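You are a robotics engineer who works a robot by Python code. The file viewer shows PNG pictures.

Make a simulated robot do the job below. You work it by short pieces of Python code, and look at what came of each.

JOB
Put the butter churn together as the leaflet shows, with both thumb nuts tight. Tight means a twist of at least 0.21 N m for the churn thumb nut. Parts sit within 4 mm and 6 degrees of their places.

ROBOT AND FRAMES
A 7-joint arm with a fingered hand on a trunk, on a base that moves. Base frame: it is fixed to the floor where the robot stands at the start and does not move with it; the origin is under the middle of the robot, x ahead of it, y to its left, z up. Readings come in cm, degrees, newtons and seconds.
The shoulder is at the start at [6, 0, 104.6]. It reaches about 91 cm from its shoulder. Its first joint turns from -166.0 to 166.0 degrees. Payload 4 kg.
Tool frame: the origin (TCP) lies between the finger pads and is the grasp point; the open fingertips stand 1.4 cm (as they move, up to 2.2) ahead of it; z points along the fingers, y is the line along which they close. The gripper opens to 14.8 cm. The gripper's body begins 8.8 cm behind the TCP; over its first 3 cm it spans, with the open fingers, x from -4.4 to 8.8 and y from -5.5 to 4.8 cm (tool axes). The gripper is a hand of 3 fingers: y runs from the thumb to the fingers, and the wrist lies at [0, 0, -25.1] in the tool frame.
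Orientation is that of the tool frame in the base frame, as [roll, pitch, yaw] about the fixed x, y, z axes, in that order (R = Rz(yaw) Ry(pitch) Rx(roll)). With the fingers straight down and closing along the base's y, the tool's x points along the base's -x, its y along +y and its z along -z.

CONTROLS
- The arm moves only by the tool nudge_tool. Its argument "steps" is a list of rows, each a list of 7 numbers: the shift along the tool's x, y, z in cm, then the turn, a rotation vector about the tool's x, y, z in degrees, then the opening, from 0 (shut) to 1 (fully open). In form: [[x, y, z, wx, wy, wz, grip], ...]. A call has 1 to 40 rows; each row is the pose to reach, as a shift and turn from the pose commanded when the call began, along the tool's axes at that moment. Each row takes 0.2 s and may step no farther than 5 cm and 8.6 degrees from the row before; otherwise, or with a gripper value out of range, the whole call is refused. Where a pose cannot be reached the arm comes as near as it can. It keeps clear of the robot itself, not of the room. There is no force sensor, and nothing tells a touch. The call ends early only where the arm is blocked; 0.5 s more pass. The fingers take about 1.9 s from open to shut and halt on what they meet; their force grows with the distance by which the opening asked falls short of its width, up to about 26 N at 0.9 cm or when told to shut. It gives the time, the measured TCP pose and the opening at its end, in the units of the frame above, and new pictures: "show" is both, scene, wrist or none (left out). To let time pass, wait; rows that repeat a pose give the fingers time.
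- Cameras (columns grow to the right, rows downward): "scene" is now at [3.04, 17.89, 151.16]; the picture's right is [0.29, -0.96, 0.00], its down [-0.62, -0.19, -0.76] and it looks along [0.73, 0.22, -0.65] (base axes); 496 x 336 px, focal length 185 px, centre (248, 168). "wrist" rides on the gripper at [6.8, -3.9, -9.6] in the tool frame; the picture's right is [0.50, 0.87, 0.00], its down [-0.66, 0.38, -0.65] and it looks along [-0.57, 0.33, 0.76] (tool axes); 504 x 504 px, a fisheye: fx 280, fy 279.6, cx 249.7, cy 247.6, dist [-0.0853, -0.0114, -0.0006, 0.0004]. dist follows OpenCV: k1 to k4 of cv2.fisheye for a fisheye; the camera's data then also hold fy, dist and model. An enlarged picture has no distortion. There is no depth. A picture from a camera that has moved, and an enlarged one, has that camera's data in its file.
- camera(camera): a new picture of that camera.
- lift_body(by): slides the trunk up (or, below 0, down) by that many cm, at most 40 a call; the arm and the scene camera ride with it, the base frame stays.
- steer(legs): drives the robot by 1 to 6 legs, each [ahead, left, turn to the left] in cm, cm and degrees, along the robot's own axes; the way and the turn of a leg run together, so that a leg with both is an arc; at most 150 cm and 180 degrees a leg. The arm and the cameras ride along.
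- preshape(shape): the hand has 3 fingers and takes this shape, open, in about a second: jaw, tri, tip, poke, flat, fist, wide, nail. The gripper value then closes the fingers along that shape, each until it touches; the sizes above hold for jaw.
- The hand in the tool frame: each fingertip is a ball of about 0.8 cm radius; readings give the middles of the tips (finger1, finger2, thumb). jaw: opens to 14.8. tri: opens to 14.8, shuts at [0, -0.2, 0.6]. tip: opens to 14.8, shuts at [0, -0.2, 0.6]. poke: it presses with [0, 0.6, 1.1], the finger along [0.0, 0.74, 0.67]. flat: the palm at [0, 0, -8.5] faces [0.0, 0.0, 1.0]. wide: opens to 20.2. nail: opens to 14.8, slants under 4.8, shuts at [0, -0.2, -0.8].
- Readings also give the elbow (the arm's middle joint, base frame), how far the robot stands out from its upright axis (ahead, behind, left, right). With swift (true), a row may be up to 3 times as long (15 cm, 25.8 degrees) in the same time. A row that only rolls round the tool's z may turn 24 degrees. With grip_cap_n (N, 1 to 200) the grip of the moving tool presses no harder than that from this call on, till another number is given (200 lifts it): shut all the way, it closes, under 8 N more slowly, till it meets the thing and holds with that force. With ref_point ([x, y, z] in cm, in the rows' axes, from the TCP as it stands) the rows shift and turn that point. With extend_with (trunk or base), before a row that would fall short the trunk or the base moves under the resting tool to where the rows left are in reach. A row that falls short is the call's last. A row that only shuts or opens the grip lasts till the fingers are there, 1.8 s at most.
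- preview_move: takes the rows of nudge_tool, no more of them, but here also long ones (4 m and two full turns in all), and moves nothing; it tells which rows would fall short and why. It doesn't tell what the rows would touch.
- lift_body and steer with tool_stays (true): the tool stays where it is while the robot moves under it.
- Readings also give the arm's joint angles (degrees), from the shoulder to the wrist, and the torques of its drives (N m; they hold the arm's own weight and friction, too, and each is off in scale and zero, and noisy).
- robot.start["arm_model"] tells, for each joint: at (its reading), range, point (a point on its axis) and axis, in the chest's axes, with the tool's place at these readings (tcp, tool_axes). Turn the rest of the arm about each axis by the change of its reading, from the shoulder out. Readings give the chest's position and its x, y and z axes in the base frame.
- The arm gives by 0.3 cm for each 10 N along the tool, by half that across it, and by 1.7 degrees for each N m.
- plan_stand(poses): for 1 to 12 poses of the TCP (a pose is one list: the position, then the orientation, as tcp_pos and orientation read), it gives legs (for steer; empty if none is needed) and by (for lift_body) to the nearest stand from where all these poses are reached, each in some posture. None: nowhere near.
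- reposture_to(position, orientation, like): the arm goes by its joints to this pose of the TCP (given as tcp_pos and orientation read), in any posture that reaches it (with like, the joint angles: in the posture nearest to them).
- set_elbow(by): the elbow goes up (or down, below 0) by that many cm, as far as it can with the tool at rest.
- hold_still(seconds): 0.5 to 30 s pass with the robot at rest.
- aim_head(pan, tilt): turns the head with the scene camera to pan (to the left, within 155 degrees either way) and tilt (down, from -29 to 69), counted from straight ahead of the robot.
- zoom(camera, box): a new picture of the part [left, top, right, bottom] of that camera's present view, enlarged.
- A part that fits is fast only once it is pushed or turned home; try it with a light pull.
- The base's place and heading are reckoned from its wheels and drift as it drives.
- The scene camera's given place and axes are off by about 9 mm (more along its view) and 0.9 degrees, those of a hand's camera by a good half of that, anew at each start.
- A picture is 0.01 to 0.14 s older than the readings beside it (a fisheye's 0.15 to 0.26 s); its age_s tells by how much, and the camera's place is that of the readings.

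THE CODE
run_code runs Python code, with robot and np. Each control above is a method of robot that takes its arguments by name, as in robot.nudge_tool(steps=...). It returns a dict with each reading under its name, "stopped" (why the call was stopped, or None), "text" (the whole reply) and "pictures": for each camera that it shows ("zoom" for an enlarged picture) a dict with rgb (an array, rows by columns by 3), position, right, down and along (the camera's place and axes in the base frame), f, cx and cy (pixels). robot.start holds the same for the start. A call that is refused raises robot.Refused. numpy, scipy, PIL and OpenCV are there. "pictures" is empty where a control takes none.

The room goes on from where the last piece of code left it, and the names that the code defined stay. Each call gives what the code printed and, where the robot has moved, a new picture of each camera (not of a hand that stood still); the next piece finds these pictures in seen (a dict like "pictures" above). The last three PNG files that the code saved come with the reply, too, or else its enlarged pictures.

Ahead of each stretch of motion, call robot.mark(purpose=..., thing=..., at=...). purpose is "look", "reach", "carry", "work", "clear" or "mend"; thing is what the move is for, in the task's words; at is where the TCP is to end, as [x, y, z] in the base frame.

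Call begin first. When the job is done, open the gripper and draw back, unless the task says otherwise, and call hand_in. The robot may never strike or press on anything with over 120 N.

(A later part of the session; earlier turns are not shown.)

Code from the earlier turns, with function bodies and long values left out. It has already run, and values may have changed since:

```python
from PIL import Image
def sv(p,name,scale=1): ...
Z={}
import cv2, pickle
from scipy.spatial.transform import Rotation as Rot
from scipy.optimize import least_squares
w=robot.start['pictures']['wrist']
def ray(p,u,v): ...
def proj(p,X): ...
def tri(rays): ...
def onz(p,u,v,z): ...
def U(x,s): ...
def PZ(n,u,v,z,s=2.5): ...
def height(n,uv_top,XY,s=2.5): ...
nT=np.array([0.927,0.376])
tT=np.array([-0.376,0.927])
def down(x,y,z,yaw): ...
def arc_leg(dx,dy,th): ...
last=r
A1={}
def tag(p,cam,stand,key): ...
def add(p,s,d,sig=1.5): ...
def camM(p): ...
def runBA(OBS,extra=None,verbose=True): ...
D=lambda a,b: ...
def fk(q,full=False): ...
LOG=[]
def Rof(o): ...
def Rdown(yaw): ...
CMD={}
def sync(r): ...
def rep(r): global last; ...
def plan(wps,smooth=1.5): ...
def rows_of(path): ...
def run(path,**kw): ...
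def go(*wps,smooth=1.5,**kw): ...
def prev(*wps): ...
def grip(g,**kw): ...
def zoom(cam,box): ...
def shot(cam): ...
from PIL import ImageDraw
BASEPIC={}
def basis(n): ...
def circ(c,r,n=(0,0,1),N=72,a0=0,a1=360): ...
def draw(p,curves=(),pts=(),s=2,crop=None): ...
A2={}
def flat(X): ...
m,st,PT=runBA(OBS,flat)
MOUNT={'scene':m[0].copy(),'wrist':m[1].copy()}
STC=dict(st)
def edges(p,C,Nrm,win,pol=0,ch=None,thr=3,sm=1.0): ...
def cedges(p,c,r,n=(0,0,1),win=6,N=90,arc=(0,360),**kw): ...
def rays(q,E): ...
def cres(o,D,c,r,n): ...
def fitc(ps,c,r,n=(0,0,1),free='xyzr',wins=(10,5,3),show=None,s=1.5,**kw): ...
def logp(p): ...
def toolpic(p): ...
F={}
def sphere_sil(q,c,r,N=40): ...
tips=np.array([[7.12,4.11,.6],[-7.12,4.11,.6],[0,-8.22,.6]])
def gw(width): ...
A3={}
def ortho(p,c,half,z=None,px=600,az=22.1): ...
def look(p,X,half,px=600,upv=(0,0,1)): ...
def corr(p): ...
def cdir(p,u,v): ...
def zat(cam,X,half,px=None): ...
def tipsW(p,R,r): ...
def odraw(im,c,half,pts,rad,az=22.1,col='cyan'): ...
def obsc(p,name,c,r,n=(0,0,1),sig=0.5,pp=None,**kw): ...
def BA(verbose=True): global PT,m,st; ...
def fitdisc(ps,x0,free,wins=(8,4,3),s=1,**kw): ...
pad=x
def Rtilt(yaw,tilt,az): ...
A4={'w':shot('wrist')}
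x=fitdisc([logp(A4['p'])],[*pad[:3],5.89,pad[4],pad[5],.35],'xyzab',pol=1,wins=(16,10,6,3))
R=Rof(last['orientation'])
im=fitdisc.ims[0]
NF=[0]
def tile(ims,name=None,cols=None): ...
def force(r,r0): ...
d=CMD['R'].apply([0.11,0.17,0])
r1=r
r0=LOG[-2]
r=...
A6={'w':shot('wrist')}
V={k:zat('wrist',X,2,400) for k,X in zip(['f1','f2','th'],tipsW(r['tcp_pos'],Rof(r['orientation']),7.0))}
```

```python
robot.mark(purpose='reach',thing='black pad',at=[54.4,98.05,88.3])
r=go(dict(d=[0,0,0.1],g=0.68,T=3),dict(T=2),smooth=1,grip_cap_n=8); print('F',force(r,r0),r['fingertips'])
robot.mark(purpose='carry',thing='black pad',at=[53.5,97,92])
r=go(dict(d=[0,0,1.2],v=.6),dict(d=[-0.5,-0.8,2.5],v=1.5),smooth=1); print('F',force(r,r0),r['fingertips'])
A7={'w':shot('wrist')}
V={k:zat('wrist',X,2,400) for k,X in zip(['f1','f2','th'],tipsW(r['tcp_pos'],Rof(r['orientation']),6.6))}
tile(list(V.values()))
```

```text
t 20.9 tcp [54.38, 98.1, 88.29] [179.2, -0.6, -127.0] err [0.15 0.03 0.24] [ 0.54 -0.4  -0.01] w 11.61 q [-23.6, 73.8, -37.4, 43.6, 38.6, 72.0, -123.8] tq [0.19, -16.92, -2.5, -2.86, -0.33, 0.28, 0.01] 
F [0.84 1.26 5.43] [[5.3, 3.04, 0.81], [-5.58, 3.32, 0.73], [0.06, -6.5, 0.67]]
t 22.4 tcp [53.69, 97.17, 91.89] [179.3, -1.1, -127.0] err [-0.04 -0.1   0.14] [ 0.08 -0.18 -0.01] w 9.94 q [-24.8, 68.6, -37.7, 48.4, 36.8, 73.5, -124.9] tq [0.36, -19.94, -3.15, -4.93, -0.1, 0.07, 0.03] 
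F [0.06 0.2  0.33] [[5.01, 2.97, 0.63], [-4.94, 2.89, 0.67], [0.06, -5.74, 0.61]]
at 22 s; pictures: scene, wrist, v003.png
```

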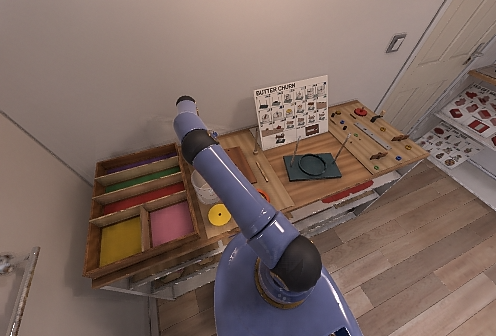

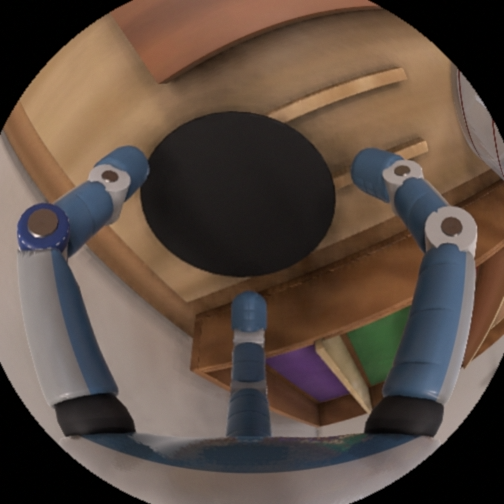

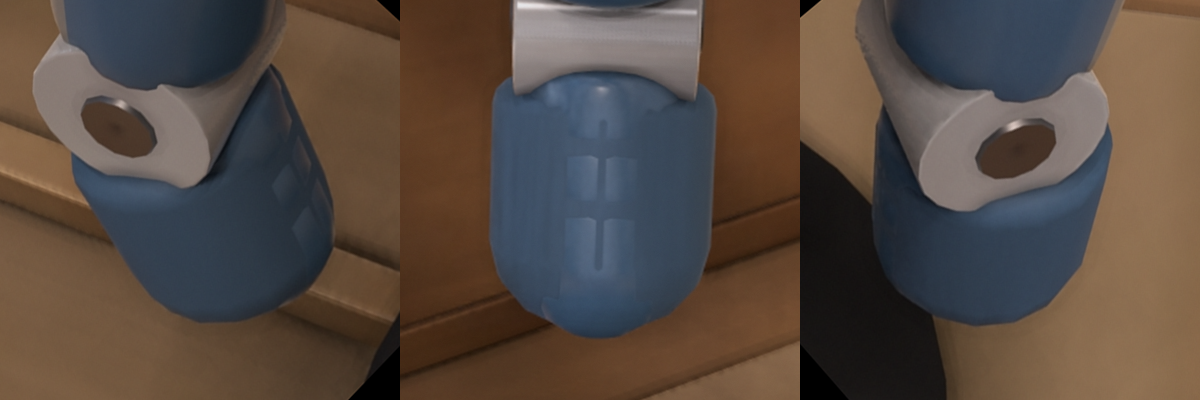

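```python
A7['p']=zat('wrist',pad[:3],7,700)
x=fitdisc([logp(A7['p'])],[*pad[:3],5.89,pad[4],pad[5],.35],'xyzab',pol=1,wins=(16,10,6,3))
TH={k:zat('wrist',X,3.2,600) for k,X in zip(['f1','f2','th'],[np.array(last['tcp_pos'])+Rof(last['orientation']).apply(np.array(t)*[1.08,1.08,0]+[0,0,-.8]) for t in last['fingertips']])}
def planeview(p,ang,off,r0,r1,z0,z1,k=70):
    """rectify onto the finger's plane (radial angle ang, side offset off), tool frame"""
    q=toolpic(p)
    if 'virt' in p:
        M=np.stack([q['right'],q['down'],q['along']],1)@p['virt']; q.update(right=M[:,0],down=M[:,1],along=M[:,2])
    a=np.radians(ang); er=np.array([np.cos(a),np.sin(a),0]); et=np.array([-np.sin(a),np.cos(a),0])
    rr=np.arange(r0,r1,1/k); zz=np.arange(z0,z1,1/k)
    X=rr[None,:,None]*er+zz[:,None,None]*np.array([0,0,1.])+off*et; uv=proj(q,X.reshape(-1,3)).reshape(len(zz),len(rr),2).astype(np.float32)
    im=Image.fromarray(cv2.remap(p['rgb'],uv[...,0],uv[...,1],cv2.INTER_CUBIC)); d=ImageDraw.Draw(im)
    for r_ in range(int(np.ceil(r0)),int(r1)+1):
        for z_ in range(int(np.ceil(z0)),int(z1)+1):
            u=(r_-r0)*k;v=(z_-z0)*k; d.line([u-3,v,u+3,v],fill='yellow');d.line([u,v-3,u,v+3],fill='yellow')
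            if z_==int(np.ceil(z0)): d.text((u+2,v),str(r_),fill='yellow')
            if r_==int(np.ceil(r0)): d.text((u+2,v),str(z_),fill='yellow')
    return im
ims=[]
for p in [BASEPIC['w2'],A6['w'],A7['w']]:
    im=planeview(p,270,1.0,3.5,10.5,-7,3,60); t=p['rd']['fingertips'][2]; d=ImageDraw.Draw(im); u=(-t[1]-3.5)*60;v=(t[2]+7)*60; d.ellipse([u-3,v-3,u+3,v+3],fill='red'); ims.append(im)
tile(ims)
tile(list(TH.values()))
```

```text
top [54.601, 98.181, 87.943] r 5.89 tilt [4.6  2.13] h 0.35 n 77 med 0.24
at 22 s; pictures: v004.png, v005.png
```

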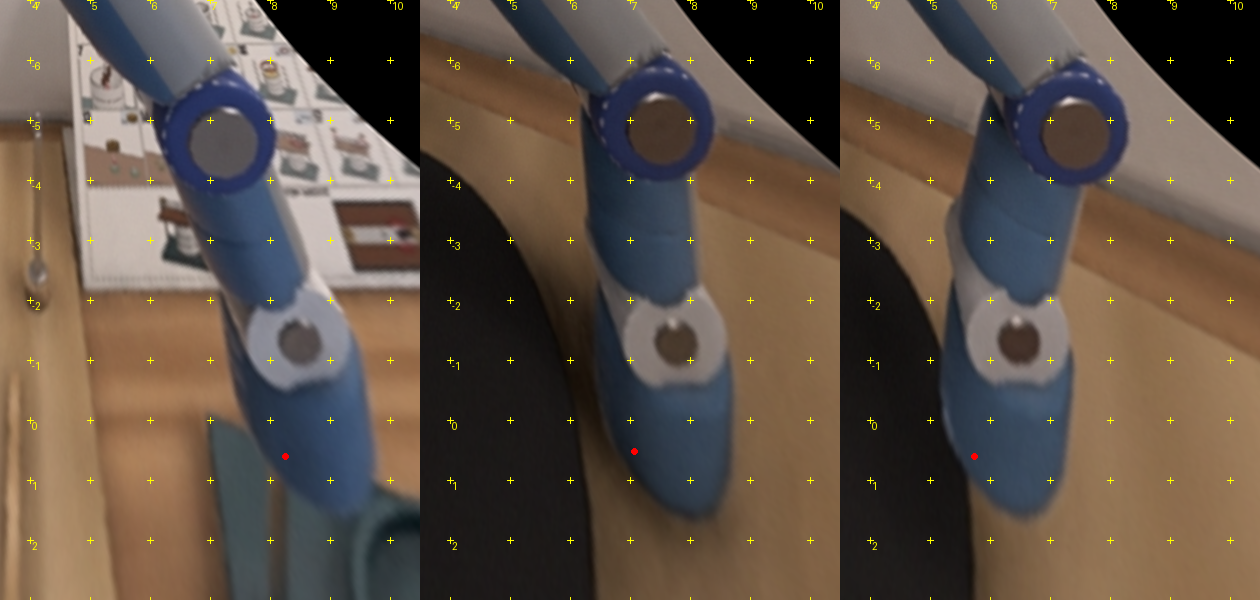

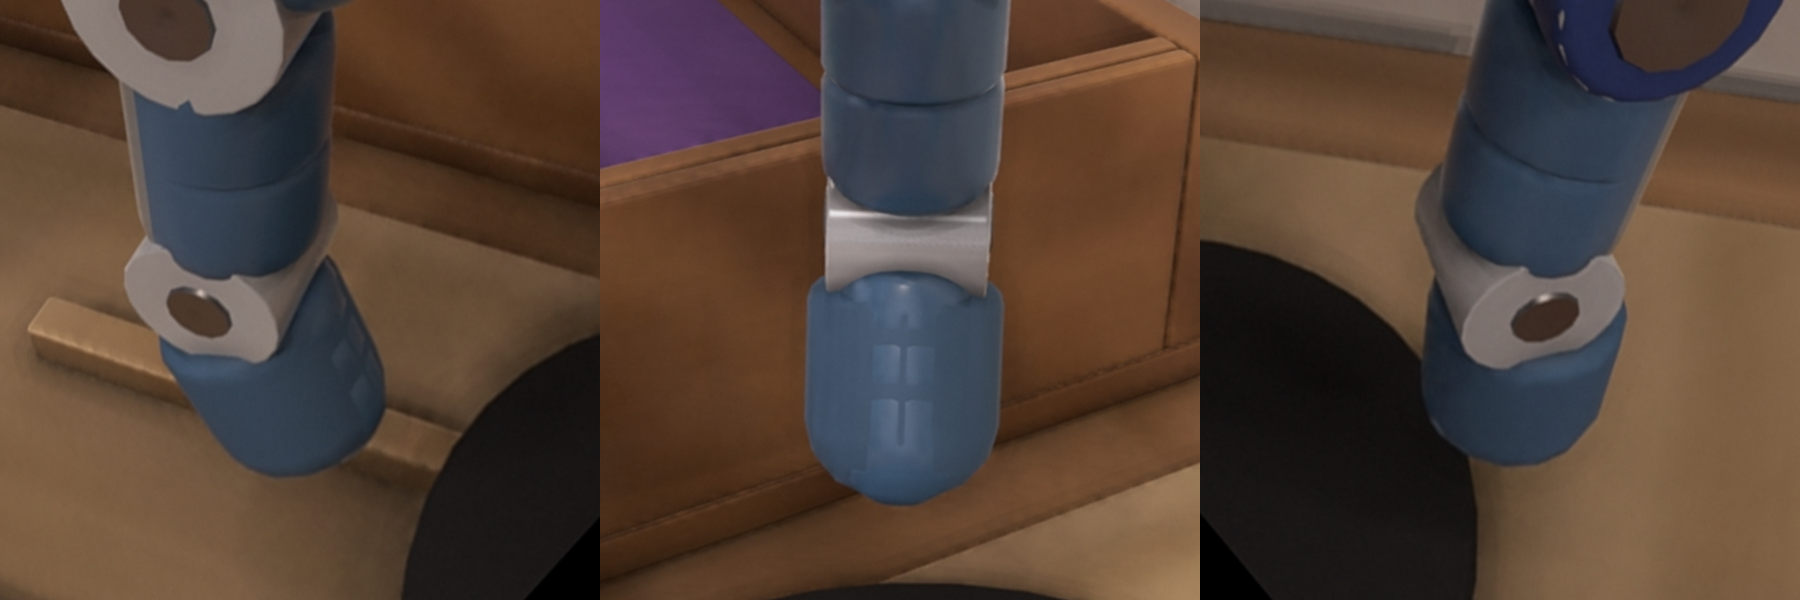

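```python
L0=LOG[0]; T=np.array(L0['tcp_pos'])+Rof(L0['orientation']).apply(np.array(L0['fingertips']))
ims=[]
for p,t in [(A2['sc'],T[0]),(A2['sc'],T[2]),(A2['sc'],T[1]),(A2['sl'],T[0])]:
    uv=proj(corr(p),t)[0]; print(uv)
    if 0<uv[0]<496 and 0<uv[1]<336:
        v=look(p,t,3,450); ims.append(draw(v,[sphere_sil(corr(v),t,.8),[t]],s=1))
T1=np.array([25.49,53.84,120.94])+Rof([179.9,0,-158.9]).apply(np.array(L0['fingertips']))
T0=np.array([33.74,-10.7,110.89])+Rof([180,0,-180]).apply(np.array(L0['fingertips']))
for p,TT,s_ in [(A1['sl'],T1,1),(Z['b'],T0,0)]:
    for t in TT:
        c0=np.array([30,40,0.]); t=Rot.from_euler('z',STC[s_][2],degrees=True).apply(t-c0)+c0+np.r_[STC[s_][:2],0]
        uv=proj(corr(p),t)[0]
        if 0<uv[0]<496 and 0<uv[1]<336:
            v=look(p,t,3,450); ims.append(draw(v,[sphere_sil(corr(v),t,.8),[t]],s=1))
tile(ims,cols=3)
```

```text
[ 20.97 218.24]
[172.12  45.45]
[-106.16   18.76]
[410.37  98.53]
at 22 s; pictures: v006.png
```

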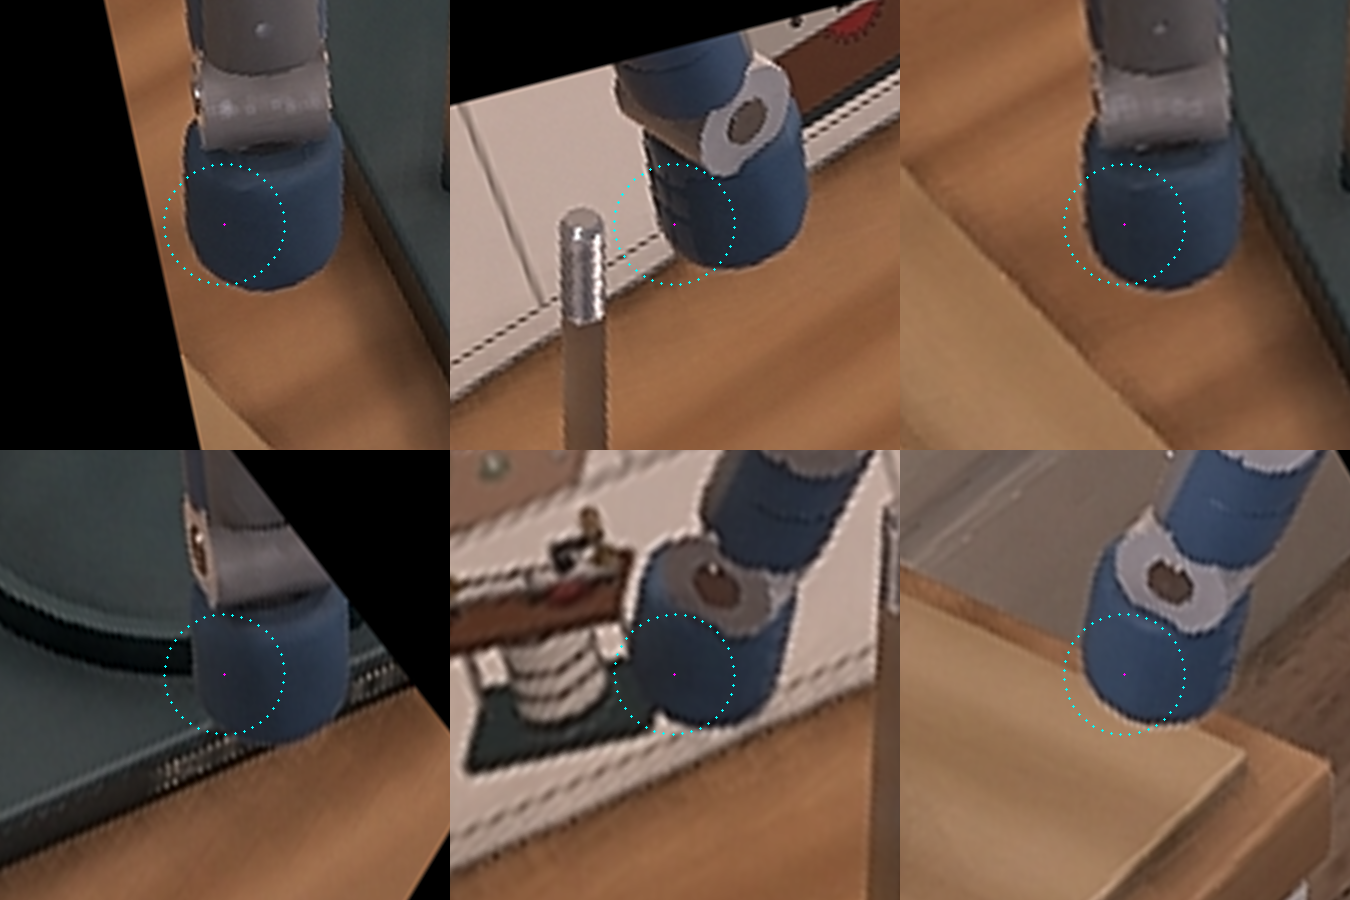

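```python
WP=np.array([6.8,-3.926,-9.57]); _r=np.array([.5,np.sqrt(.75),0]); _a=np.array([-.6533*np.sqrt(.75),.6533*.5,.7571]); _a/=np.linalg.norm(_a); WM=np.stack([_r,np.cross(_a,_r),_a],1)
def fpoint(fi,side,rho,c,z):
    a=np.radians([30,150,270][fi]); return np.array([rho*np.cos(a)-side*c*np.sin(a),rho*np.sin(a)+side*c*np.cos(a),z])
HOBS=[]  # (pic, toolpos, toolR, joint, finger, side, u, v, sig)
def addh(p,tp,tR,joint,fi,uv,sig):
    a=np.radians([30,150,270][fi]); cp=WP if p['cam']=='wrist' else tR.inv().apply(p['position']-tp)
    HOBS.append((p,tp,tR,joint,fi,np.sign(cp@[-np.sin(a),np.cos(a),0]),uv[0],uv[1],sig))
def tq(p):
    q=toolpic(p)
    if 'virt' in p:
        M=np.stack([q['right'],q['down'],q['along']],1)@p['virt']; q.update(right=M[:,0],down=M[:,1],along=M[:,2]); q.pop('virt')
    return q
ims=[]
for k,fi,side in [('th',2,1),('f1',0,-1)]:
    q=tq(F[k]); a=np.radians([30,150,270][fi]); n=np.array([-np.sin(a),np.cos(a),0])
    for joint,(u,v),rr in [('d',{'th':(324,296),'f1':(180,305)}[k],.36),('k',{'th':(296,444),'f1':(239,455)}[k],.56)]:
        addh(F[k],None,None,joint,fi,(u,v),1.5)
tp2=(np.array(L0['tcp_pos'])+A2['wl']['position']-Rof(L0['orientation']).apply(WP))/2; R2=Rof(L0['orientation'])
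R1=Rof([179.95,0,-158.93]); tp1=(np.array([25.49,53.84,120.94])+A1['wl']['position']-R1.apply(WP))/2
R0=Rof([180,0,-180]); tp0=(np.array([33.74,-10.7,110.89])+w['position']-R0.apply(WP))/2
def stw(t,s_):
    c0=np.array([30,40,0.]); return Rot.from_euler('z',STC[s_][2],degrees=True).apply(t-c0)+c0+np.r_[STC[s_][:2],0]
addh(look(A2['sc'],T[2],3,450),tp2,R2,'d',2,(297,120),2)
addh(look(A1['sl'],stw(T1[1],1),3,450),tp1,R1,'d',1,(266,135),3)
addh(look(A1['sl'],stw(T1[0],1),3,450),tp1,R1,'d',0,(198,95),3)
addh(look(Z['b'],stw(T0[1],0),3,450),tp0,R0,'d',1,(269,130),3)
addh(Z['b'],tp0,R0,'k',1,(U(1206,2.5),U(595,2.5)),1)
F2OBS=[(F['f2'],(166,275),(322,275))]
# close views of this attempt
for A_,k in [(A4,'p'),(A7,'p')]:
    pass
def runBA(OBS,extra=None,verbose=True):
    cnt={}
    for o in OBS: cnt.setdefault(o[1],set()).add(o[0]['key'])
    names=[k for k in cnt if len(cnt[k])>1]; obs=[o for o in OBS if o[1] in names]
    keys=sorted({o[0]['key'] for o in obs}); stands=sorted({o[0]['stand'] for o in obs})
    X0=np.array([PT[n] if n in PT else tri([ray(corr(o[0]),o[2],o[3]) for o in obs if o[1]==n])[0] for n in names])
    C=np.array([cdir(o[0],o[2],o[3]) for o in obs]); M=np.array([camM(o[0]) for o in obs]); P=np.array([o[0]['position'] for o in obs],float)
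    ic=np.array([o[0]['cam']=='wrist' for o in obs]).astype(int); ik=np.array([keys.index(o[0]['key']) for o in obs]); ist=np.array([stands.index(o[0]['stand']) for o in obs]); ip=np.array([names.index(o[1]) for o in obs])
    sg=np.array([np.hypot(o[4]/o[0]['f'],3e-4) for o in obs]); nk,ns=len(keys),len(stands)
    HC=[cdir(h[0],h[6],h[7]) for h in HOBS]
    def un(x): return x[:12].reshape(2,6),x[18:18+6*nk].reshape(nk,6),x[18+6*nk:18+6*nk+3*ns].reshape(ns,3),x[18+6*nk+3*ns:].reshape(-1,3)
    def hres(x):
        m,k,s,X=un(x); jp={'d':x[12:15],'k':x[15:18]}; out=[]
        for h,c in zip(HOBS,HC):
            p=h[0]; Xt=fpoint(h[4],h[5],*jp[h[3]])
            if p['cam']=='wrist': d=m[1]; Mh=WM; Ph=WP; Xw=Xt; ex=.02
            else: d=m[0]+(k[keys.index(p['key'])] if p['key'] in keys else 0); Mh=camM(p); Ph=p['position']; Xw=h[1]+h[2].apply(Xt); ex=.06
            o=Ph+Mh@d[:3]; Dd=Mh@Rot.from_rotvec(np.radians(d[3:])).apply(c); Vv=Xw-o; L=np.linalg.norm(Vv)
            out.append(np.cross(Vv/L,Dd)/np.hypot(h[8]/p['f'],ex/L))
        o=WP+WM@m[1][:3]
        for p,a,b in F2OBS:
            Dd=sum(WM@Rot.from_rotvec(np.radians(m[1][3:])).apply(cdir(p,*uv)) for uv in (a,b)); Dd/=np.linalg.norm(Dd); out.append([((o+Dd*18)@WM[:,0])/.025])
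        out.append([(jp['d'][2]-ZJ[0])/ZJ[1]])
        return np.concatenate(out)
    def f(x):
        m,k,s,X=un(x); d=m[ic]+k[ik]
        Pp=P+np.einsum('nij,nj->ni',M,d[:,:3]); D=np.einsum('nij,nj->ni',M,Rot.from_rotvec(np.radians(d[:,3:])).apply(C))
        Rs=Rot.from_euler('z',s[ist,2:3],degrees=True); c0=np.array([30,40,0.])
        Pp=Rs.apply(Pp-c0)+c0+np.c_[s[ist,:2],np.zeros(len(obs))]; D=Rs.apply(D)
        V=X[ip]-Pp; V/=np.linalg.norm(V,axis=1)[:,None]; e=np.cross(V,D)/sg[:,None]
        pr=[(m[0]/[.6,.6,1,.55,.55,.55]),(m[1]/[.35,.35,.6,.35,.35,.35]),(k/[.07,.07,.07,.05,.05,.05]).ravel(),(s[:-1]/[2,2,2]).ravel(),s[-1]/1e-3]
        return np.concatenate([e.ravel()]+pr+[np.array(extra(dict(zip(names,X))),float),hres(x)])
    x0=np.r_[MOUNT['scene'],MOUNT['wrist'],8.2,1,-1.5,7,1.2,-5,np.zeros(6*nk+3*ns),X0.ravel()]
    sol=least_squares(f,x0,loss='soft_l1',f_scale=2); m,k,s,X=un(sol.x)
    sd=np.sqrt(np.diag(np.linalg.inv(sol.jac.T@sol.jac))); runBA.joints=sol.x[12:18]; runBA.k=dict(zip(keys,k))
    if verbose:
        print('mount',m,'\nsd',sd[:12],'joints',sol.x[12:18],sd[12:18]); print('stands',s.tolist().__repr__()[:0],s,'cam in tool',WP+WM@m[1][:3])
        e=np.linalg.norm(f(sol.x)[:3*len(obs)].reshape(-1,3),axis=1); print('rms',np.sqrt((e**2).mean()),[(obs[i][1],obs[i][0]['key'],round(float(e[i]),1)) for i in np.argsort(-e)[:4]],'hand',hres(sol.x))
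    return m,dict(zip(stands,s)),dict(zip(names,X))
ZJ=[-1.5,5]
obsc(A4['p'],'pad',PT['pad'],5.9,(.08,.03,1),pp=logp(A4['p']),pol=1,wins=(12,8,4),sig=1.5)
BA()
print({k:PT[k] for k in ['pad','gas','ring','ltFL','ltBL','yel','lidc','boss','shtop','pLtop','pRtop','bFR']})
ims=[]
for k,t in zip(['f1','f2','th'],tips):
    q=toolpic(F[k]); ims.append(draw(q,[sphere_sil(q,t,.8),[t]],s=.8))
for p,t in [(A2['sc'],T[0]),(A2['sc'],T[2])]:
    v=look(p,t,3,400); ims.append(draw(v,[sphere_sil(corr(v),t,.8),[t]],s=1))
tile(ims,cols=3)
```

```text
c [54.448, 98.039, 87.848] r 5.942 tilt [4.58 1.72] n 89 med px 0.51
mount [[-0.53  0.73  0.29  0.05 -0.14 -0.69]
 [-0.1   0.44  0.37 -0.01  0.38 -0.45]] 
sd [0.14 0.3  0.29 0.11 0.1  0.09 0.03 0.27 0.3  0.09 0.09 0.1 ] joints [ 7.85  0.85 -1.86  4.92  3.97 -7.55] [0.05 0.07 0.41 0.38 0.7  0.71]
stands  [[ 0.05 -0.02 -0.26]
 [-0.02 -0.06 -0.14]
 [-0.    0.    0.  ]] cam in tool [ 6.25 -3.73 -9.57]
rms 0.5837557584430358 [('ltFR', 's2', 1.6), ('ltBL', 's2', 1.5), ('lidC', 'w2', 1.5), ('lidB', 's0', 1.4)] hand [ 0.48 -0.35  0.15 -0.41  0.5  -0.17  0.15  0.1  -0.11 -0.41 -0.1   0.13 -0.31 -0.08 -0.31 -0.03  0.52 -0.16 -0.08  0.04 -0.09 -0.36  0.81 -0.88
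  0.32 -1.82  1.65 -0.22 -0.07]
{'pad': array([54.58, 98.68, 87.62]), 'gas': array([29.65, 70.35, 87.88]), 'ring': array([49.43, 42.56, 89.49]), 'ltFL': array([14.26, 88.6 , 86.73]), 'ltBL': array([ 60.36, 107.96,  86.73]), 'yel': array([23.42, 84.91, 88.1 ]), 'lidc': array([48.34, 79.98, 88.85]), 'boss': array([33.77, 89.74, 89.12]), 'shtop': array([ 57.73,  69.91, 104.15]), 'pLtop': array([ 48.34,  53.  , 107.91]), 'pRtop': array([ 50.54,  32.07, 107.92]), 'bFR': array([43.47, 29.44, 87.92])}
at 22 s; pictures: v007.png
```

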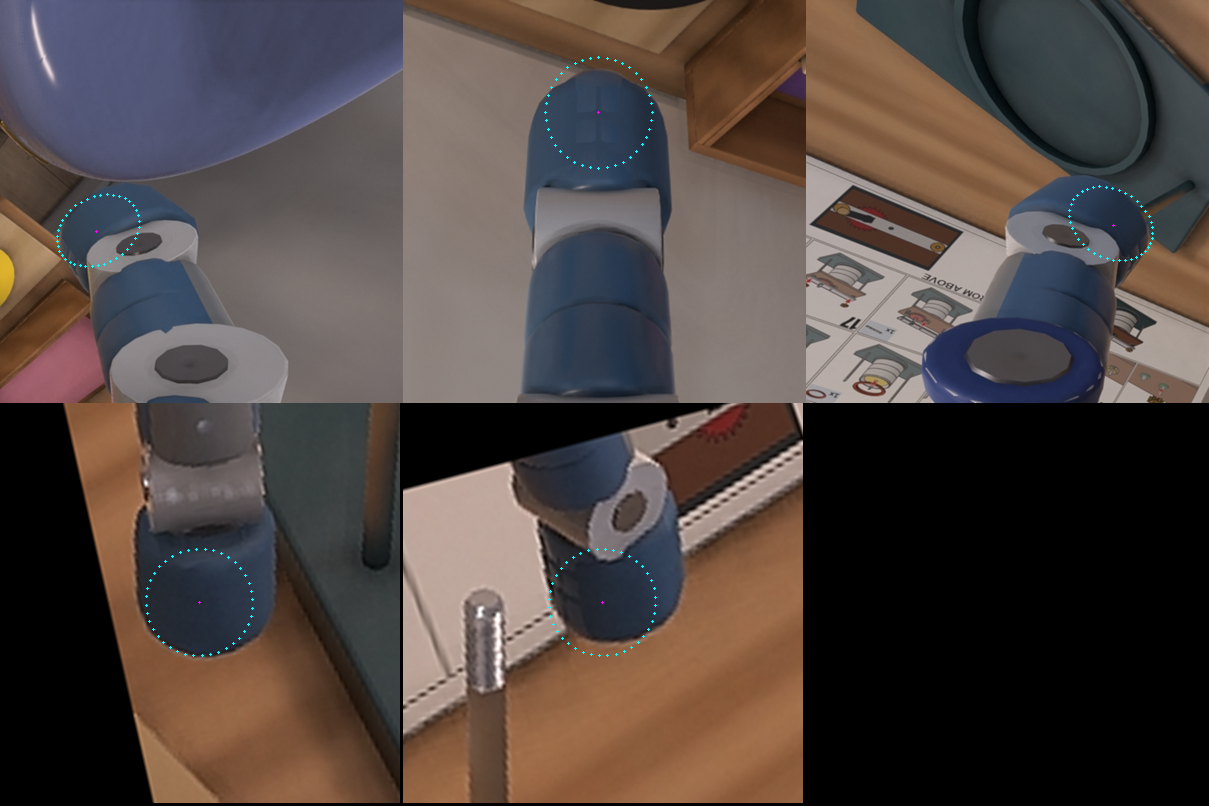

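```python
HOBS[:]=[h for h in HOBS if h[3]=='d']
_h=runBA
import inspect
ZJ=[-1.98,.1]
HOBS.append((F['th'],None,None,'k',2,1,296,444,1.5)); HOBS.append((F['f1'],None,None,'k',0,-1,239,455,1.5))
try: BA()
except Exception as e: print(e)
print({k:PT[k] for k in ['pad','ltBL','ring']})
x=fitdisc([logp(A7['p'])],[*PT['pad'][:2]+[.15,.15],PT['pad'][2]+.1,5.89,pad[4],pad[5],.35],'xyzab',pol=1,wins=(16,10,6,3)); pad=x
print(np.mean([np.array(L['tcp_pos'])-L['cp'] for L in [LOG[1],LOG[2],LOG[3],LOG[-1]]],0))
```

```text
mount [[-0.55  0.6   0.24  0.01 -0.13 -0.68]
 [-0.08  0.51  0.33  0.    0.34 -0.45]] 
sd [0.14 0.15 0.14 0.11 0.1  0.09 0.03 0.09 0.1  0.09 0.09 0.1 ] joints [ 7.84  0.85 -1.97  4.55  4.59 -8.18] [0.05 0.07 0.1  0.4  0.73 0.64]
stands  [[ 0.01 -0.03 -0.27]
 [-0.02 -0.03 -0.14]
 [ 0.    0.    0.  ]] cam in tool [ 6.24 -3.7  -9.66]
rms 0.5854769062376399 [('ltBL', 's2', 1.5), ('ltFR', 's2', 1.5), ('lidC', 'w2', 1.5), ('lidB', 's0', 1.4)] hand [ 0.06 -0.15 -0.04  0.06  0.03 -0.04 -0.23 -0.19 -0.17  0.1   0.37  0.02 -0.03  0.07 -0.05 -0.12  0.24 -0.27  0.03  0.22  0.16 -0.18 -0.13  0.17
  0.14  0.1 ]
{'pad': array([54.58, 98.68, 87.71]), 'ltBL': array([ 60.36, 107.95,  86.81]), 'ring': array([49.43, 42.57, 89.58])}
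top [54.73, 98.81, 87.822] r 5.89 tilt [4.57 2.14] h 0.35 n 77 med 0.25
[ 0.09 -0.02  0.17]
at 22 s; pictures: none, as the robot has not moved
```

```python
ZJ=[-1.72,.05]; BA(False); print(WP+WM@MOUNT['wrist'][:3],PT['ltBL'])
pad=fitdisc([logp(A7['p'])],pad,'xyzab',pol=1,wins=(16,10,6,3))
OFF=np.array([0.07,0.0,0.15])   # reading minus command
Rp=Rtilt(-123,1.5,22)
robot.mark(purpose='mend',thing='black pad',at=[54.7,98.8,88.1])
wps=[dict(p=np.r_[pad[:2],91.2]-OFF,R=Rp,g=0.87,v=1.5),dict(p=np.r_[pad[:2],88.45]-OFF,v=1)]
prev(*wps)
r0=go(*wps,smooth=1); print('F',force(r0,LOG[-2]))
r=r0
for i in range(4):
    r=go(dict(d=[0,0,-0.2],v=.3),smooth=.3); Fz=force(r,r0); print('F',Fz)
    if Fz[2]>1.2: break
print(r['fingertips'])
A8={'w':shot('wrist')}
V={k:zat('wrist',X,2,400) for k,X in zip(['f1','f2','th'],tipsW(r['tcp_pos'],Rof(r['orientation']),7.0))}
tile(list(V.values()))
```

```text
[ 6.25 -3.7  -9.42] [ 60.36 107.95  86.56]
top [54.722, 98.801, 87.582] r 5.89 tilt [4.58 2.14] h 0.35 n 77 med 0.25
every row is in reach
fingertips at the last pose, as now bent (base frame): [[49.5, 96.2, 87.9], [55.0, 104.6, 87.7], [59.6, 95.6, 87.7]]
t 23.9 tcp [54.8, 98.77, 88.46] [179.0, -1.1, -123.0] err [ 0.15 -0.03  0.16] [ 0.18  0.05 -0.01] w 12.8 q [-21.6, 76.0, -35.7, 36.9, 36.3, 75.2, -124.7] tq [-0.42, -21.26, -2.6, -4.66, -0.02, -0.03, -0.02] 
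F [ 0.06 -0.63 -0.55]
t 24.3 tcp [54.7, 98.84, 88.38] [179.0, -1.1, -123.0] err [0.05 0.04 0.28] [ 0.18  0.05 -0.01] w 12.8 q [-21.8, 76.0, -35.6, 37.6, 36.4, 74.7, -124.9] tq [-0.2, -20.68, -2.55, -4.53, -0.05, -0.04, 0.01] 
F [-0.09  0.1   0.78]
t 25.2 tcp [54.75, 98.86, 88.1] [179.5, -1.1, -122.9] err [0.1  0.06 0.2 ] [-0.09 -0.37  0.1 ] w 12.82 q [-22.1, 76.0, -35.7, 37.9, 36.1, 74.2, -124.9] tq [0.8, -18.38, -2.32, -3.92, -0.07, 0.17, 0.04] 
F [0.44 0.72 3.44]
[[6.34, 3.57, 0.54], [-6.29, 3.62, 0.66], [-0.05, -7.29, 0.39]]
at 25 s; pictures: scene, wrist, v008.png
```

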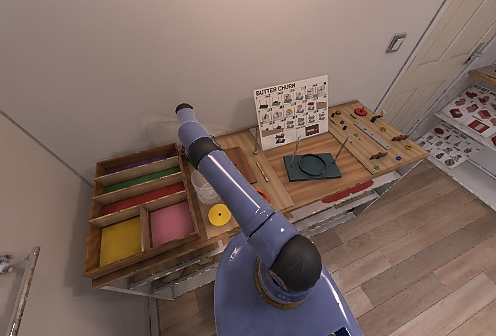

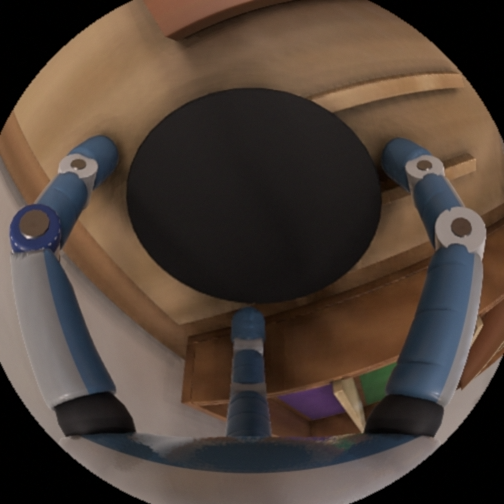

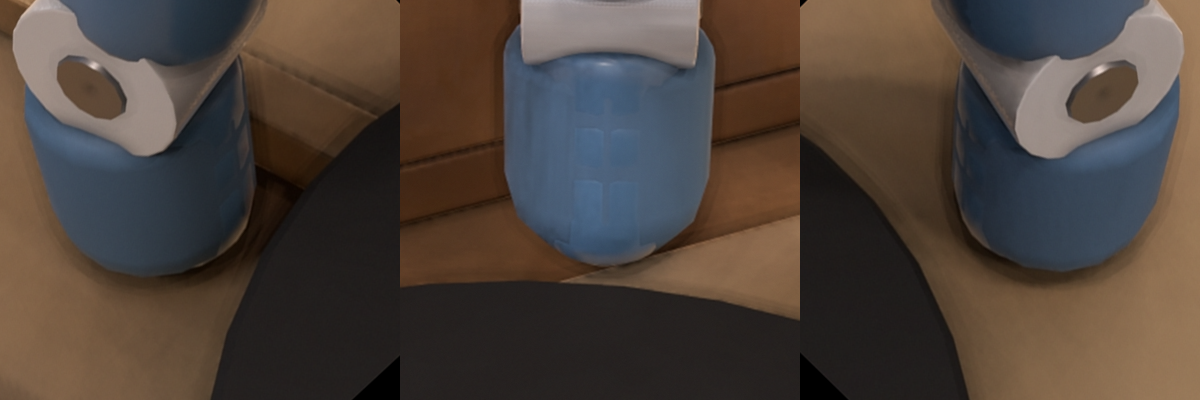

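```python
ZJ=[-2.0,.05]; BA(False); print(WP+WM@MOUNT['wrist'][:3],PT['ltBL'])
robot.mark(purpose='reach',thing='black pad',at=[54.7,98.8,88.4])
r=go(dict(d=[0,0,0.3],T=1),dict(g=0.7,T=2),dict(T=2),smooth=.5,grip_cap_n=8); print('F',force(r,r0),r['fingertips'])
A9={'w':shot('wrist')}
V={k:zat('wrist',X,2,400) for k,X in zip(['f1','f2','th'],tipsW(r['tcp_pos'],Rof(r['orientation']),6.6))}
tile(list(V.values()))
```

```text
[ 6.24 -3.7  -9.68] [ 60.36 107.95  86.84]
t 26.9 tcp [54.73, 99.02, 88.31] [179.2, -1.1, -123.0] err [0.08 0.22 0.11] [ 0.07 -0.12 -0.01] w 11.62 q [-22.0, 75.9, -35.6, 37.6, 36.1, 74.6, -124.7] tq [1.45, -19.51, -3.1, -3.86, -0.5, 0.2, -0.02] 
F [-0.03  2.28  1.61] [[5.31, 3.08, 0.71], [-5.55, 3.27, 0.7], [-0.06, -6.5, 0.7]]
at 27 s; pictures: scene, wrist, v009.png
```

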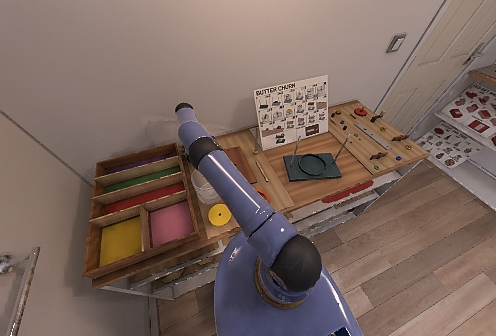

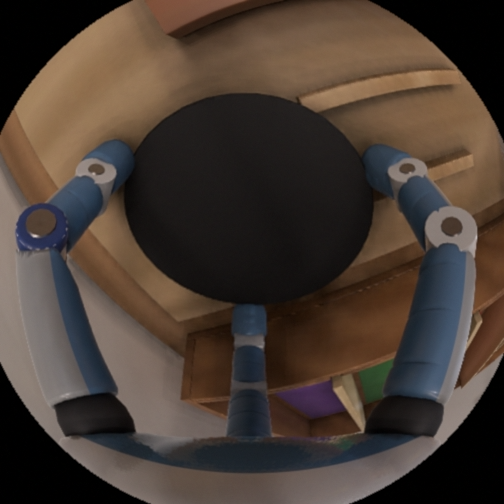

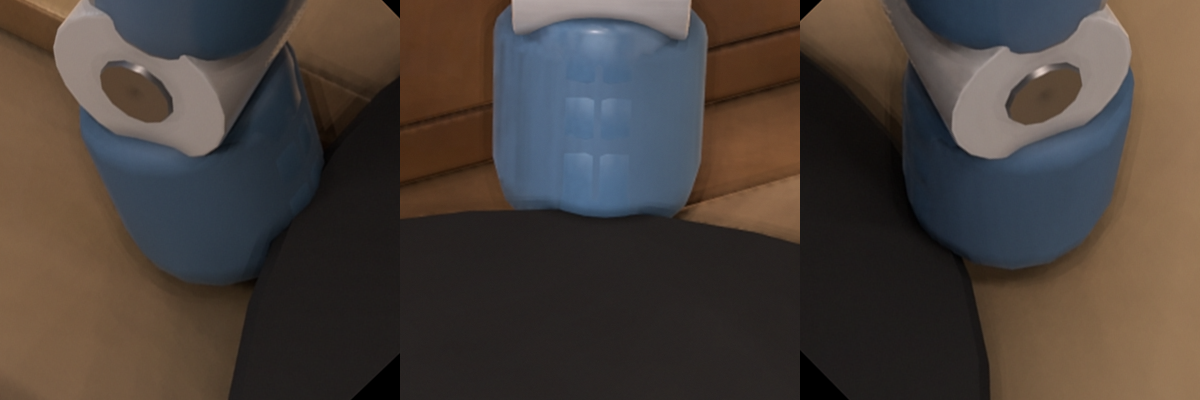

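```python
robot.mark(purpose='carry',thing='black pad',at=[54,98,91.5])
r=go(dict(d=[0,0,1.0],v=.5),dict(d=[-0.3,-0.6,2],v=1.2),smooth=1); print('F',force(r,r0),r['fingertips'])
A10={'w':shot('wrist')}
V={k:zat('wrist',X,2,400) for k,X in zip(['f1','f2','th'],tipsW(r['tcp_pos'],Rof(r['orientation']),6.6))}
tile(list(V.values()))
```

```text
t 28.4 tcp [54.25, 98.18, 91.24] [179.1, -1.2, -122.9] err [-0.1  -0.02  0.04] [0.05 0.02 0.09] w 9.76 q [-22.8, 71.4, -35.6, 42.0, 35.1, 75.3, -126.0] tq [0.4, -20.07, -2.9, -5.03, -0.08, 0.09, 0.04] 
F [0.06 0.49 0.39] [[5.02, 2.9, 0.59], [-4.84, 2.78, 0.64], [0.02, -5.76, 0.61]]
at 28 s; pictures: scene, wrist, v010.png
```

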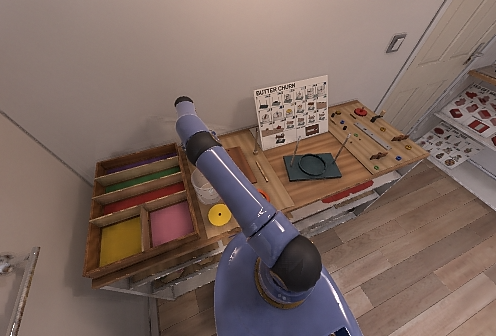

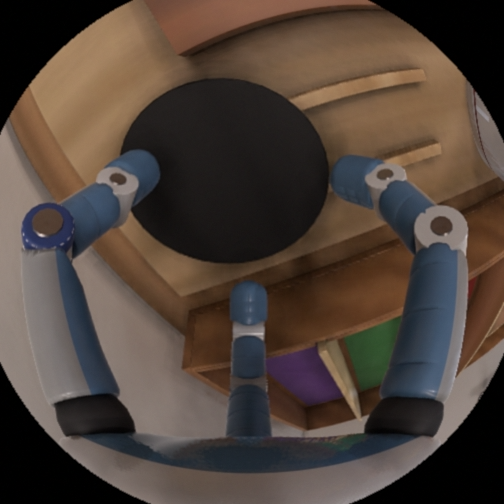

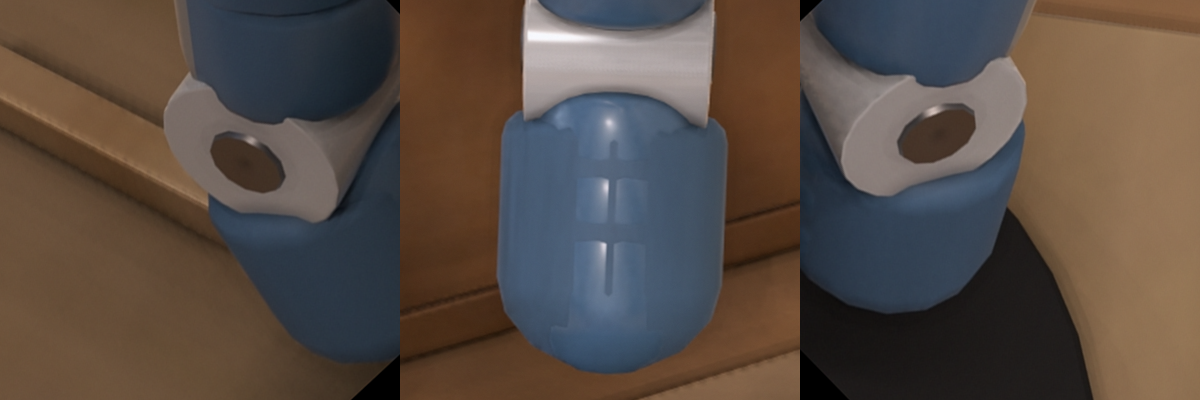

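```python
A10['p']=zat('wrist',pad[:3],7.5,700)
x0=pad.copy(); x0[2]=87.87
for nm,p in [('A8',look(A8['w'],x0[:3],7.5,500)),('A9',look(A9['w'],x0[:3],7.5,500)),('A10',A10['p'])]:
    x=fitdisc([logp(p)],x0,'xyzab',pol=1,wins=(30,16,10,6,3))
    L=p['rd']; R=Rof(L['orientation']); tp=p['position']-R.apply(WP); n=np.array([x[4],x[5],1.]); n/=np.linalg.norm(n)
    for t in L['fingertips']:
        d=tp+R.apply(t)-x[:3]; h=d@n; print('   tip rel. pad: radial',round(np.linalg.norm(d-h*n),2),'above top',round(h,2),'z',round((tp+R.apply(t))[2],2))
pad=x
ims=[fitdisc.ims[0]]
p=A9['w']
for fi,ang,off in [(2,270,.7),(0,30,-.7)]:
    im=planeview(p,ang,off,4,9,-3,3,100); t=p['rd']['fingertips'][fi]; d=ImageDraw.Draw(im); u=(np.hypot(t[0],t[1])-4)*100;v=(t[2]+3)*100; d.ellipse([u-80,v-80,u+80,v+80],outline='red'); ims.append(im)
tile(ims)
```

```text
top [54.715, 98.629, 87.783] r 5.89 tilt [4.55 1.7 ] h 0.35 n 70 med 0.21
   tip rel. pad: radial 7.14 above top -0.68 z 87.71
   tip rel. pad: radial 7.39 above top -0.18 z 87.35
   tip rel. pad: radial 7.27 above top 0.24 z 87.64
top [54.973, 99.154, 87.944] r 5.89 tilt [5.14 0.86] h 0.35 n 71 med 0.25
   tip rel. pad: radial 6.39 above top -0.62 z 87.88
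   tip rel. pad: radial 6.34 above top -0.16 z 87.69
   tip rel. pad: radial 6.34 above top 0.12 z 87.66
top [55.967, 97.845, 87.726] r 5.89 tilt [4.26 1.89] h 0.35 n 61 med 0.24
   tip rel. pad: radial 7.37 above top 2.47 z 90.78
   tip rel. pad: radial 6.09 above top 2.89 z 90.53
   tip rel. pad: radial 4.11 above top 2.93 z 90.52
at 28 s; pictures: none, as the robot has not moved
```

```python
def tile(ims,name=None,cols=None):
    ims=[Image.fromarray(i['rgb']) if isinstance(i,dict) else i for i in ims]; cols=cols or len(ims)
    rows=[ims[i:i+cols] for i in range(0,len(ims),cols)]
    o=Image.new('RGB',(max(sum(i.width for i in r_) for r_ in rows),sum(max(i.height for i in r_) for r_ in rows))); y=0
    for r_ in rows:
        x_=0
        for i in r_: o.paste(i,(x_,y)); x_+=i.width
        y+=max(i.height for i in r_)
    if max(o.size)>1900: k=1900/max(o.size); o=o.resize((int(o.width*k),int(o.height*k)),Image.LANCZOS)
    NF[0]+=1; o.save('v%03d.png'%NF[0])
tile([ortho(A10['w'],pad[:3]-np.r_[3*nT,0],12,87.6,600)]+ims[1:])
q=corr(A10['w'])
for uv in [(300,103),(420,75),(395,160),(438,148)]: X=onz(q,*uv,87.65); print('stick n,t',X[:2]@nT,X[:2]@tT)
print('pad',pad[:2]@nT,pad[:2]@tT,'jar',PT['boss'][:2]@nT,PT['boss'][:2]@tT,'lidD',PT['lidD'][:2]@nT,PT['lidD'][:2]@tT,'lidA',PT['lidA'][:2]@tT,'ltBL',PT['ltBL'][:2]@nT,PT['ltBL'][:2]@tT)
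```

```text
stick n,t 83.02198021808607 67.18560112884178
stick n,t 75.2589676377581 67.10354313174648
stick n,t 78.68869705289771 72.03412533988322
stick n,t 75.06534715167072 72.11636631100512
pad 88.67121483873404 69.65867544110124 jar 65.05883259028475 70.5017550119973 lidD 86.87748841860324 62.47612240197212 lidA 62.476230382645745 ltBL 96.54501062922624 77.37549706420529
at 28 s; pictures: v012.png
```

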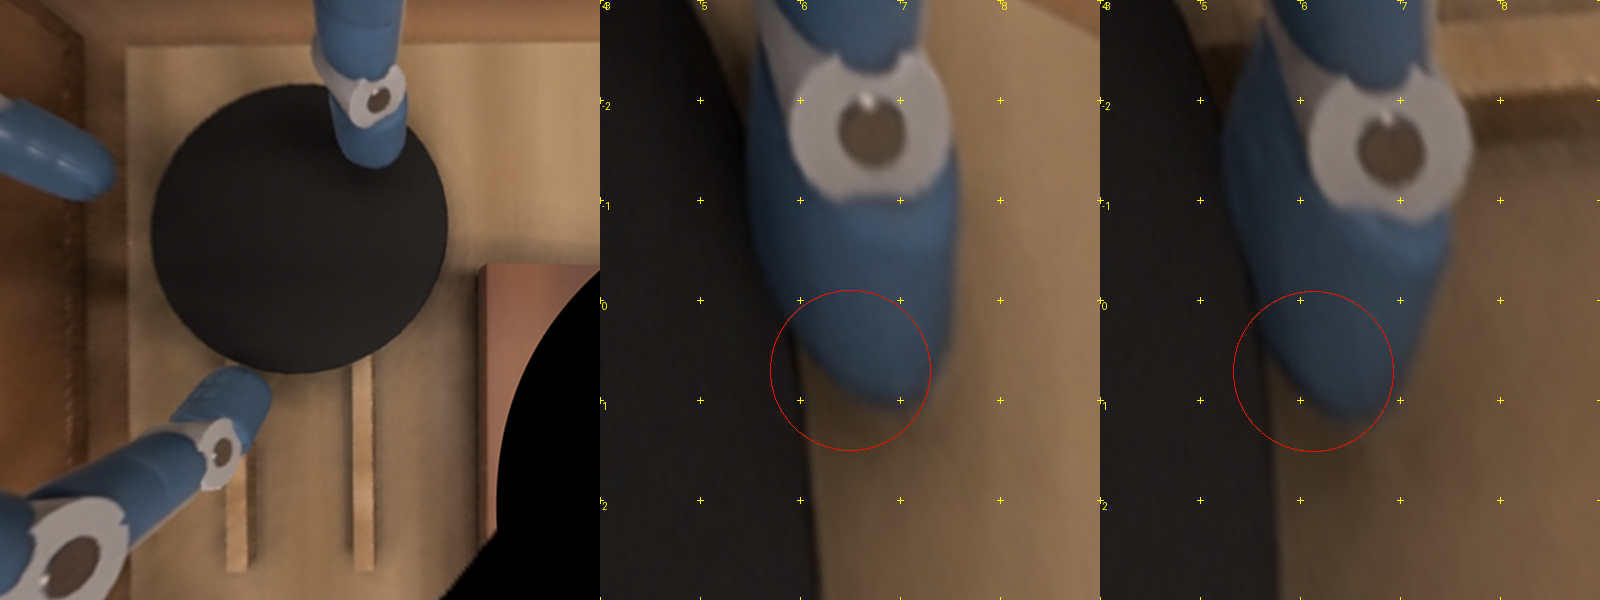

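```python
def NT(n,t,z): return np.r_[n*nT+t*tT,z]/np.array([nT@nT,nT@nT,1])
OFF=np.array([0.05,0.02,0.15])
Rp=Rdown(-128)
robot.mark(purpose='mend',thing='black pad',at=NT(82.6,70.3,88.4).round(1).tolist())
p0=NT(88.6,69.9,88.38)-OFF; p1=NT(82.6,70.3,88.38)-OFF
r=go(dict(p=p0+[0,0,2.3],R=Rp,g=0.87,v=1.5),dict(p=p0,v=.9),dict(T=1),dict(g=0.8,T=1),dict(p=p1,v=.7),smooth=1); print('F',force(r,r0),r['fingertips'])
A11={'w':shot('wrist')}; A11['p']=zat('wrist',NT(83,70.3,88),7.5,600)
p=A11['p']; x=fitdisc([logp(p)],[*NT(83,70.3,88.0),5.89,0.03,0.01,.35],'xyzab',pol=1,wins=(30,16,10,6,3))
def tiprel(p,x):
    L=p['rd']; R=Rof(L['orientation']); tp=p['position']-R.apply(WP); n=np.array([x[4],x[5],1.]); n/=np.linalg.norm(n)
    print('  centre in tool',R.inv().apply(x[:3]-tp))
    for t in L['fingertips']:
        d=tp+R.apply(t)-x[:3]; h=d@n; print('   tip radial',round(np.linalg.norm(d-h*n),2),'above top',round(h,2),'z',round((tp+R.apply(t))[2],2))
tiprel(p,x); tile(fitdisc.ims)
```

```text
t 32.5 tcp [50.06, 96.09, 88.35] [-179.9, 0.0, -127.8] err [ 0.01 -0.05  0.12] [-0.06 -0.08  0.2 ] w 11.36 q [-31.0, 63.4, -36.7, 68.1, 37.9, 60.0, -128.7] tq [-0.8, -16.54, -2.29, -2.71, -0.01, 0.88, 0.03] 
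F [2.93 1.52 4.82] [[5.52, 3.12, 0.59], [-5.87, 3.3, 0.62], [0.03, -6.72, 0.52]]
top [50.659, 96.341, 88.275] r 5.89 tilt [8.88 3.72] h 0.35 n 69 med 0.31
  centre in tool [-0.55 -0.45  0.21]
   tip radial 6.88 above top -1.55 z 87.89
   tip radial 6.52 above top 0.05 z 87.86
   tip radial 6.31 above top 0.13 z 87.97
at 32 s; pictures: scene, wrist, v013.png
```

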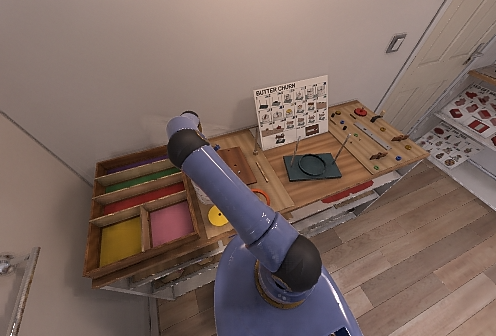

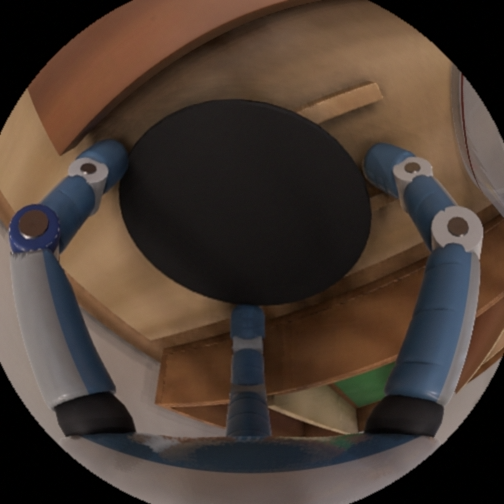

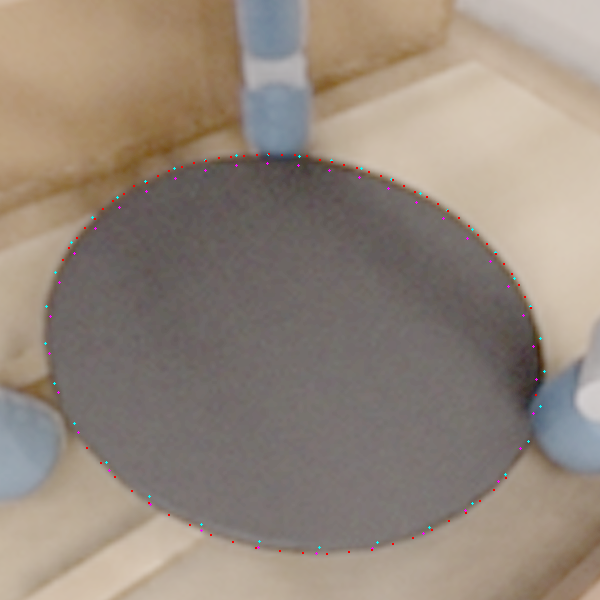

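```python
r=go(dict(d=[0.55,0.25,0.03],g=0.86,T=2),dict(T=1),smooth=1); print('F',force(r,r0),r['fingertips'])
A12={'w':shot('wrist')}; A12['p']=p=zat('wrist',NT(83,70.3,88),7.5,600)
x=fitdisc([logp(p)],[*x[:2],88.0,5.89,0.0,0.0,.35],'xyzab',pol=1,wins=(30,16,10,6,3))
tiprel(p,x); tile(fitdisc.ims)
```

```text
t 33.8 tcp [50.58, 96.41, 88.26] [179.9, -0.3, -127.9] err [-0.02  0.02  0.  ] [-0.18  0.26  0.1 ] w 12.66 q [-30.0, 64.7, -36.5, 65.2, 37.7, 61.4, -127.9] tq [0.05, -19.58, -3.66, -4.42, -0.01, -0.04, -0.02] 
F [-0.53  0.68  1.25] [[6.14, 3.54, 0.62], [-6.23, 3.61, 0.58], [0.02, -7.14, 0.53]]
top [50.789, 96.294, 88.083] r 5.89 tilt [ 0.3  -0.31] h 0.35 n 68 med 0.34
  centre in tool [-0.03 -0.19  0.16]
   tip radial 7.22 above top -0.44 z 87.66
   tip radial 7.27 above top -0.48 z 87.64
   tip radial 6.95 above top -0.33 z 87.7
at 34 s; pictures: scene, wrist, v014.png
```

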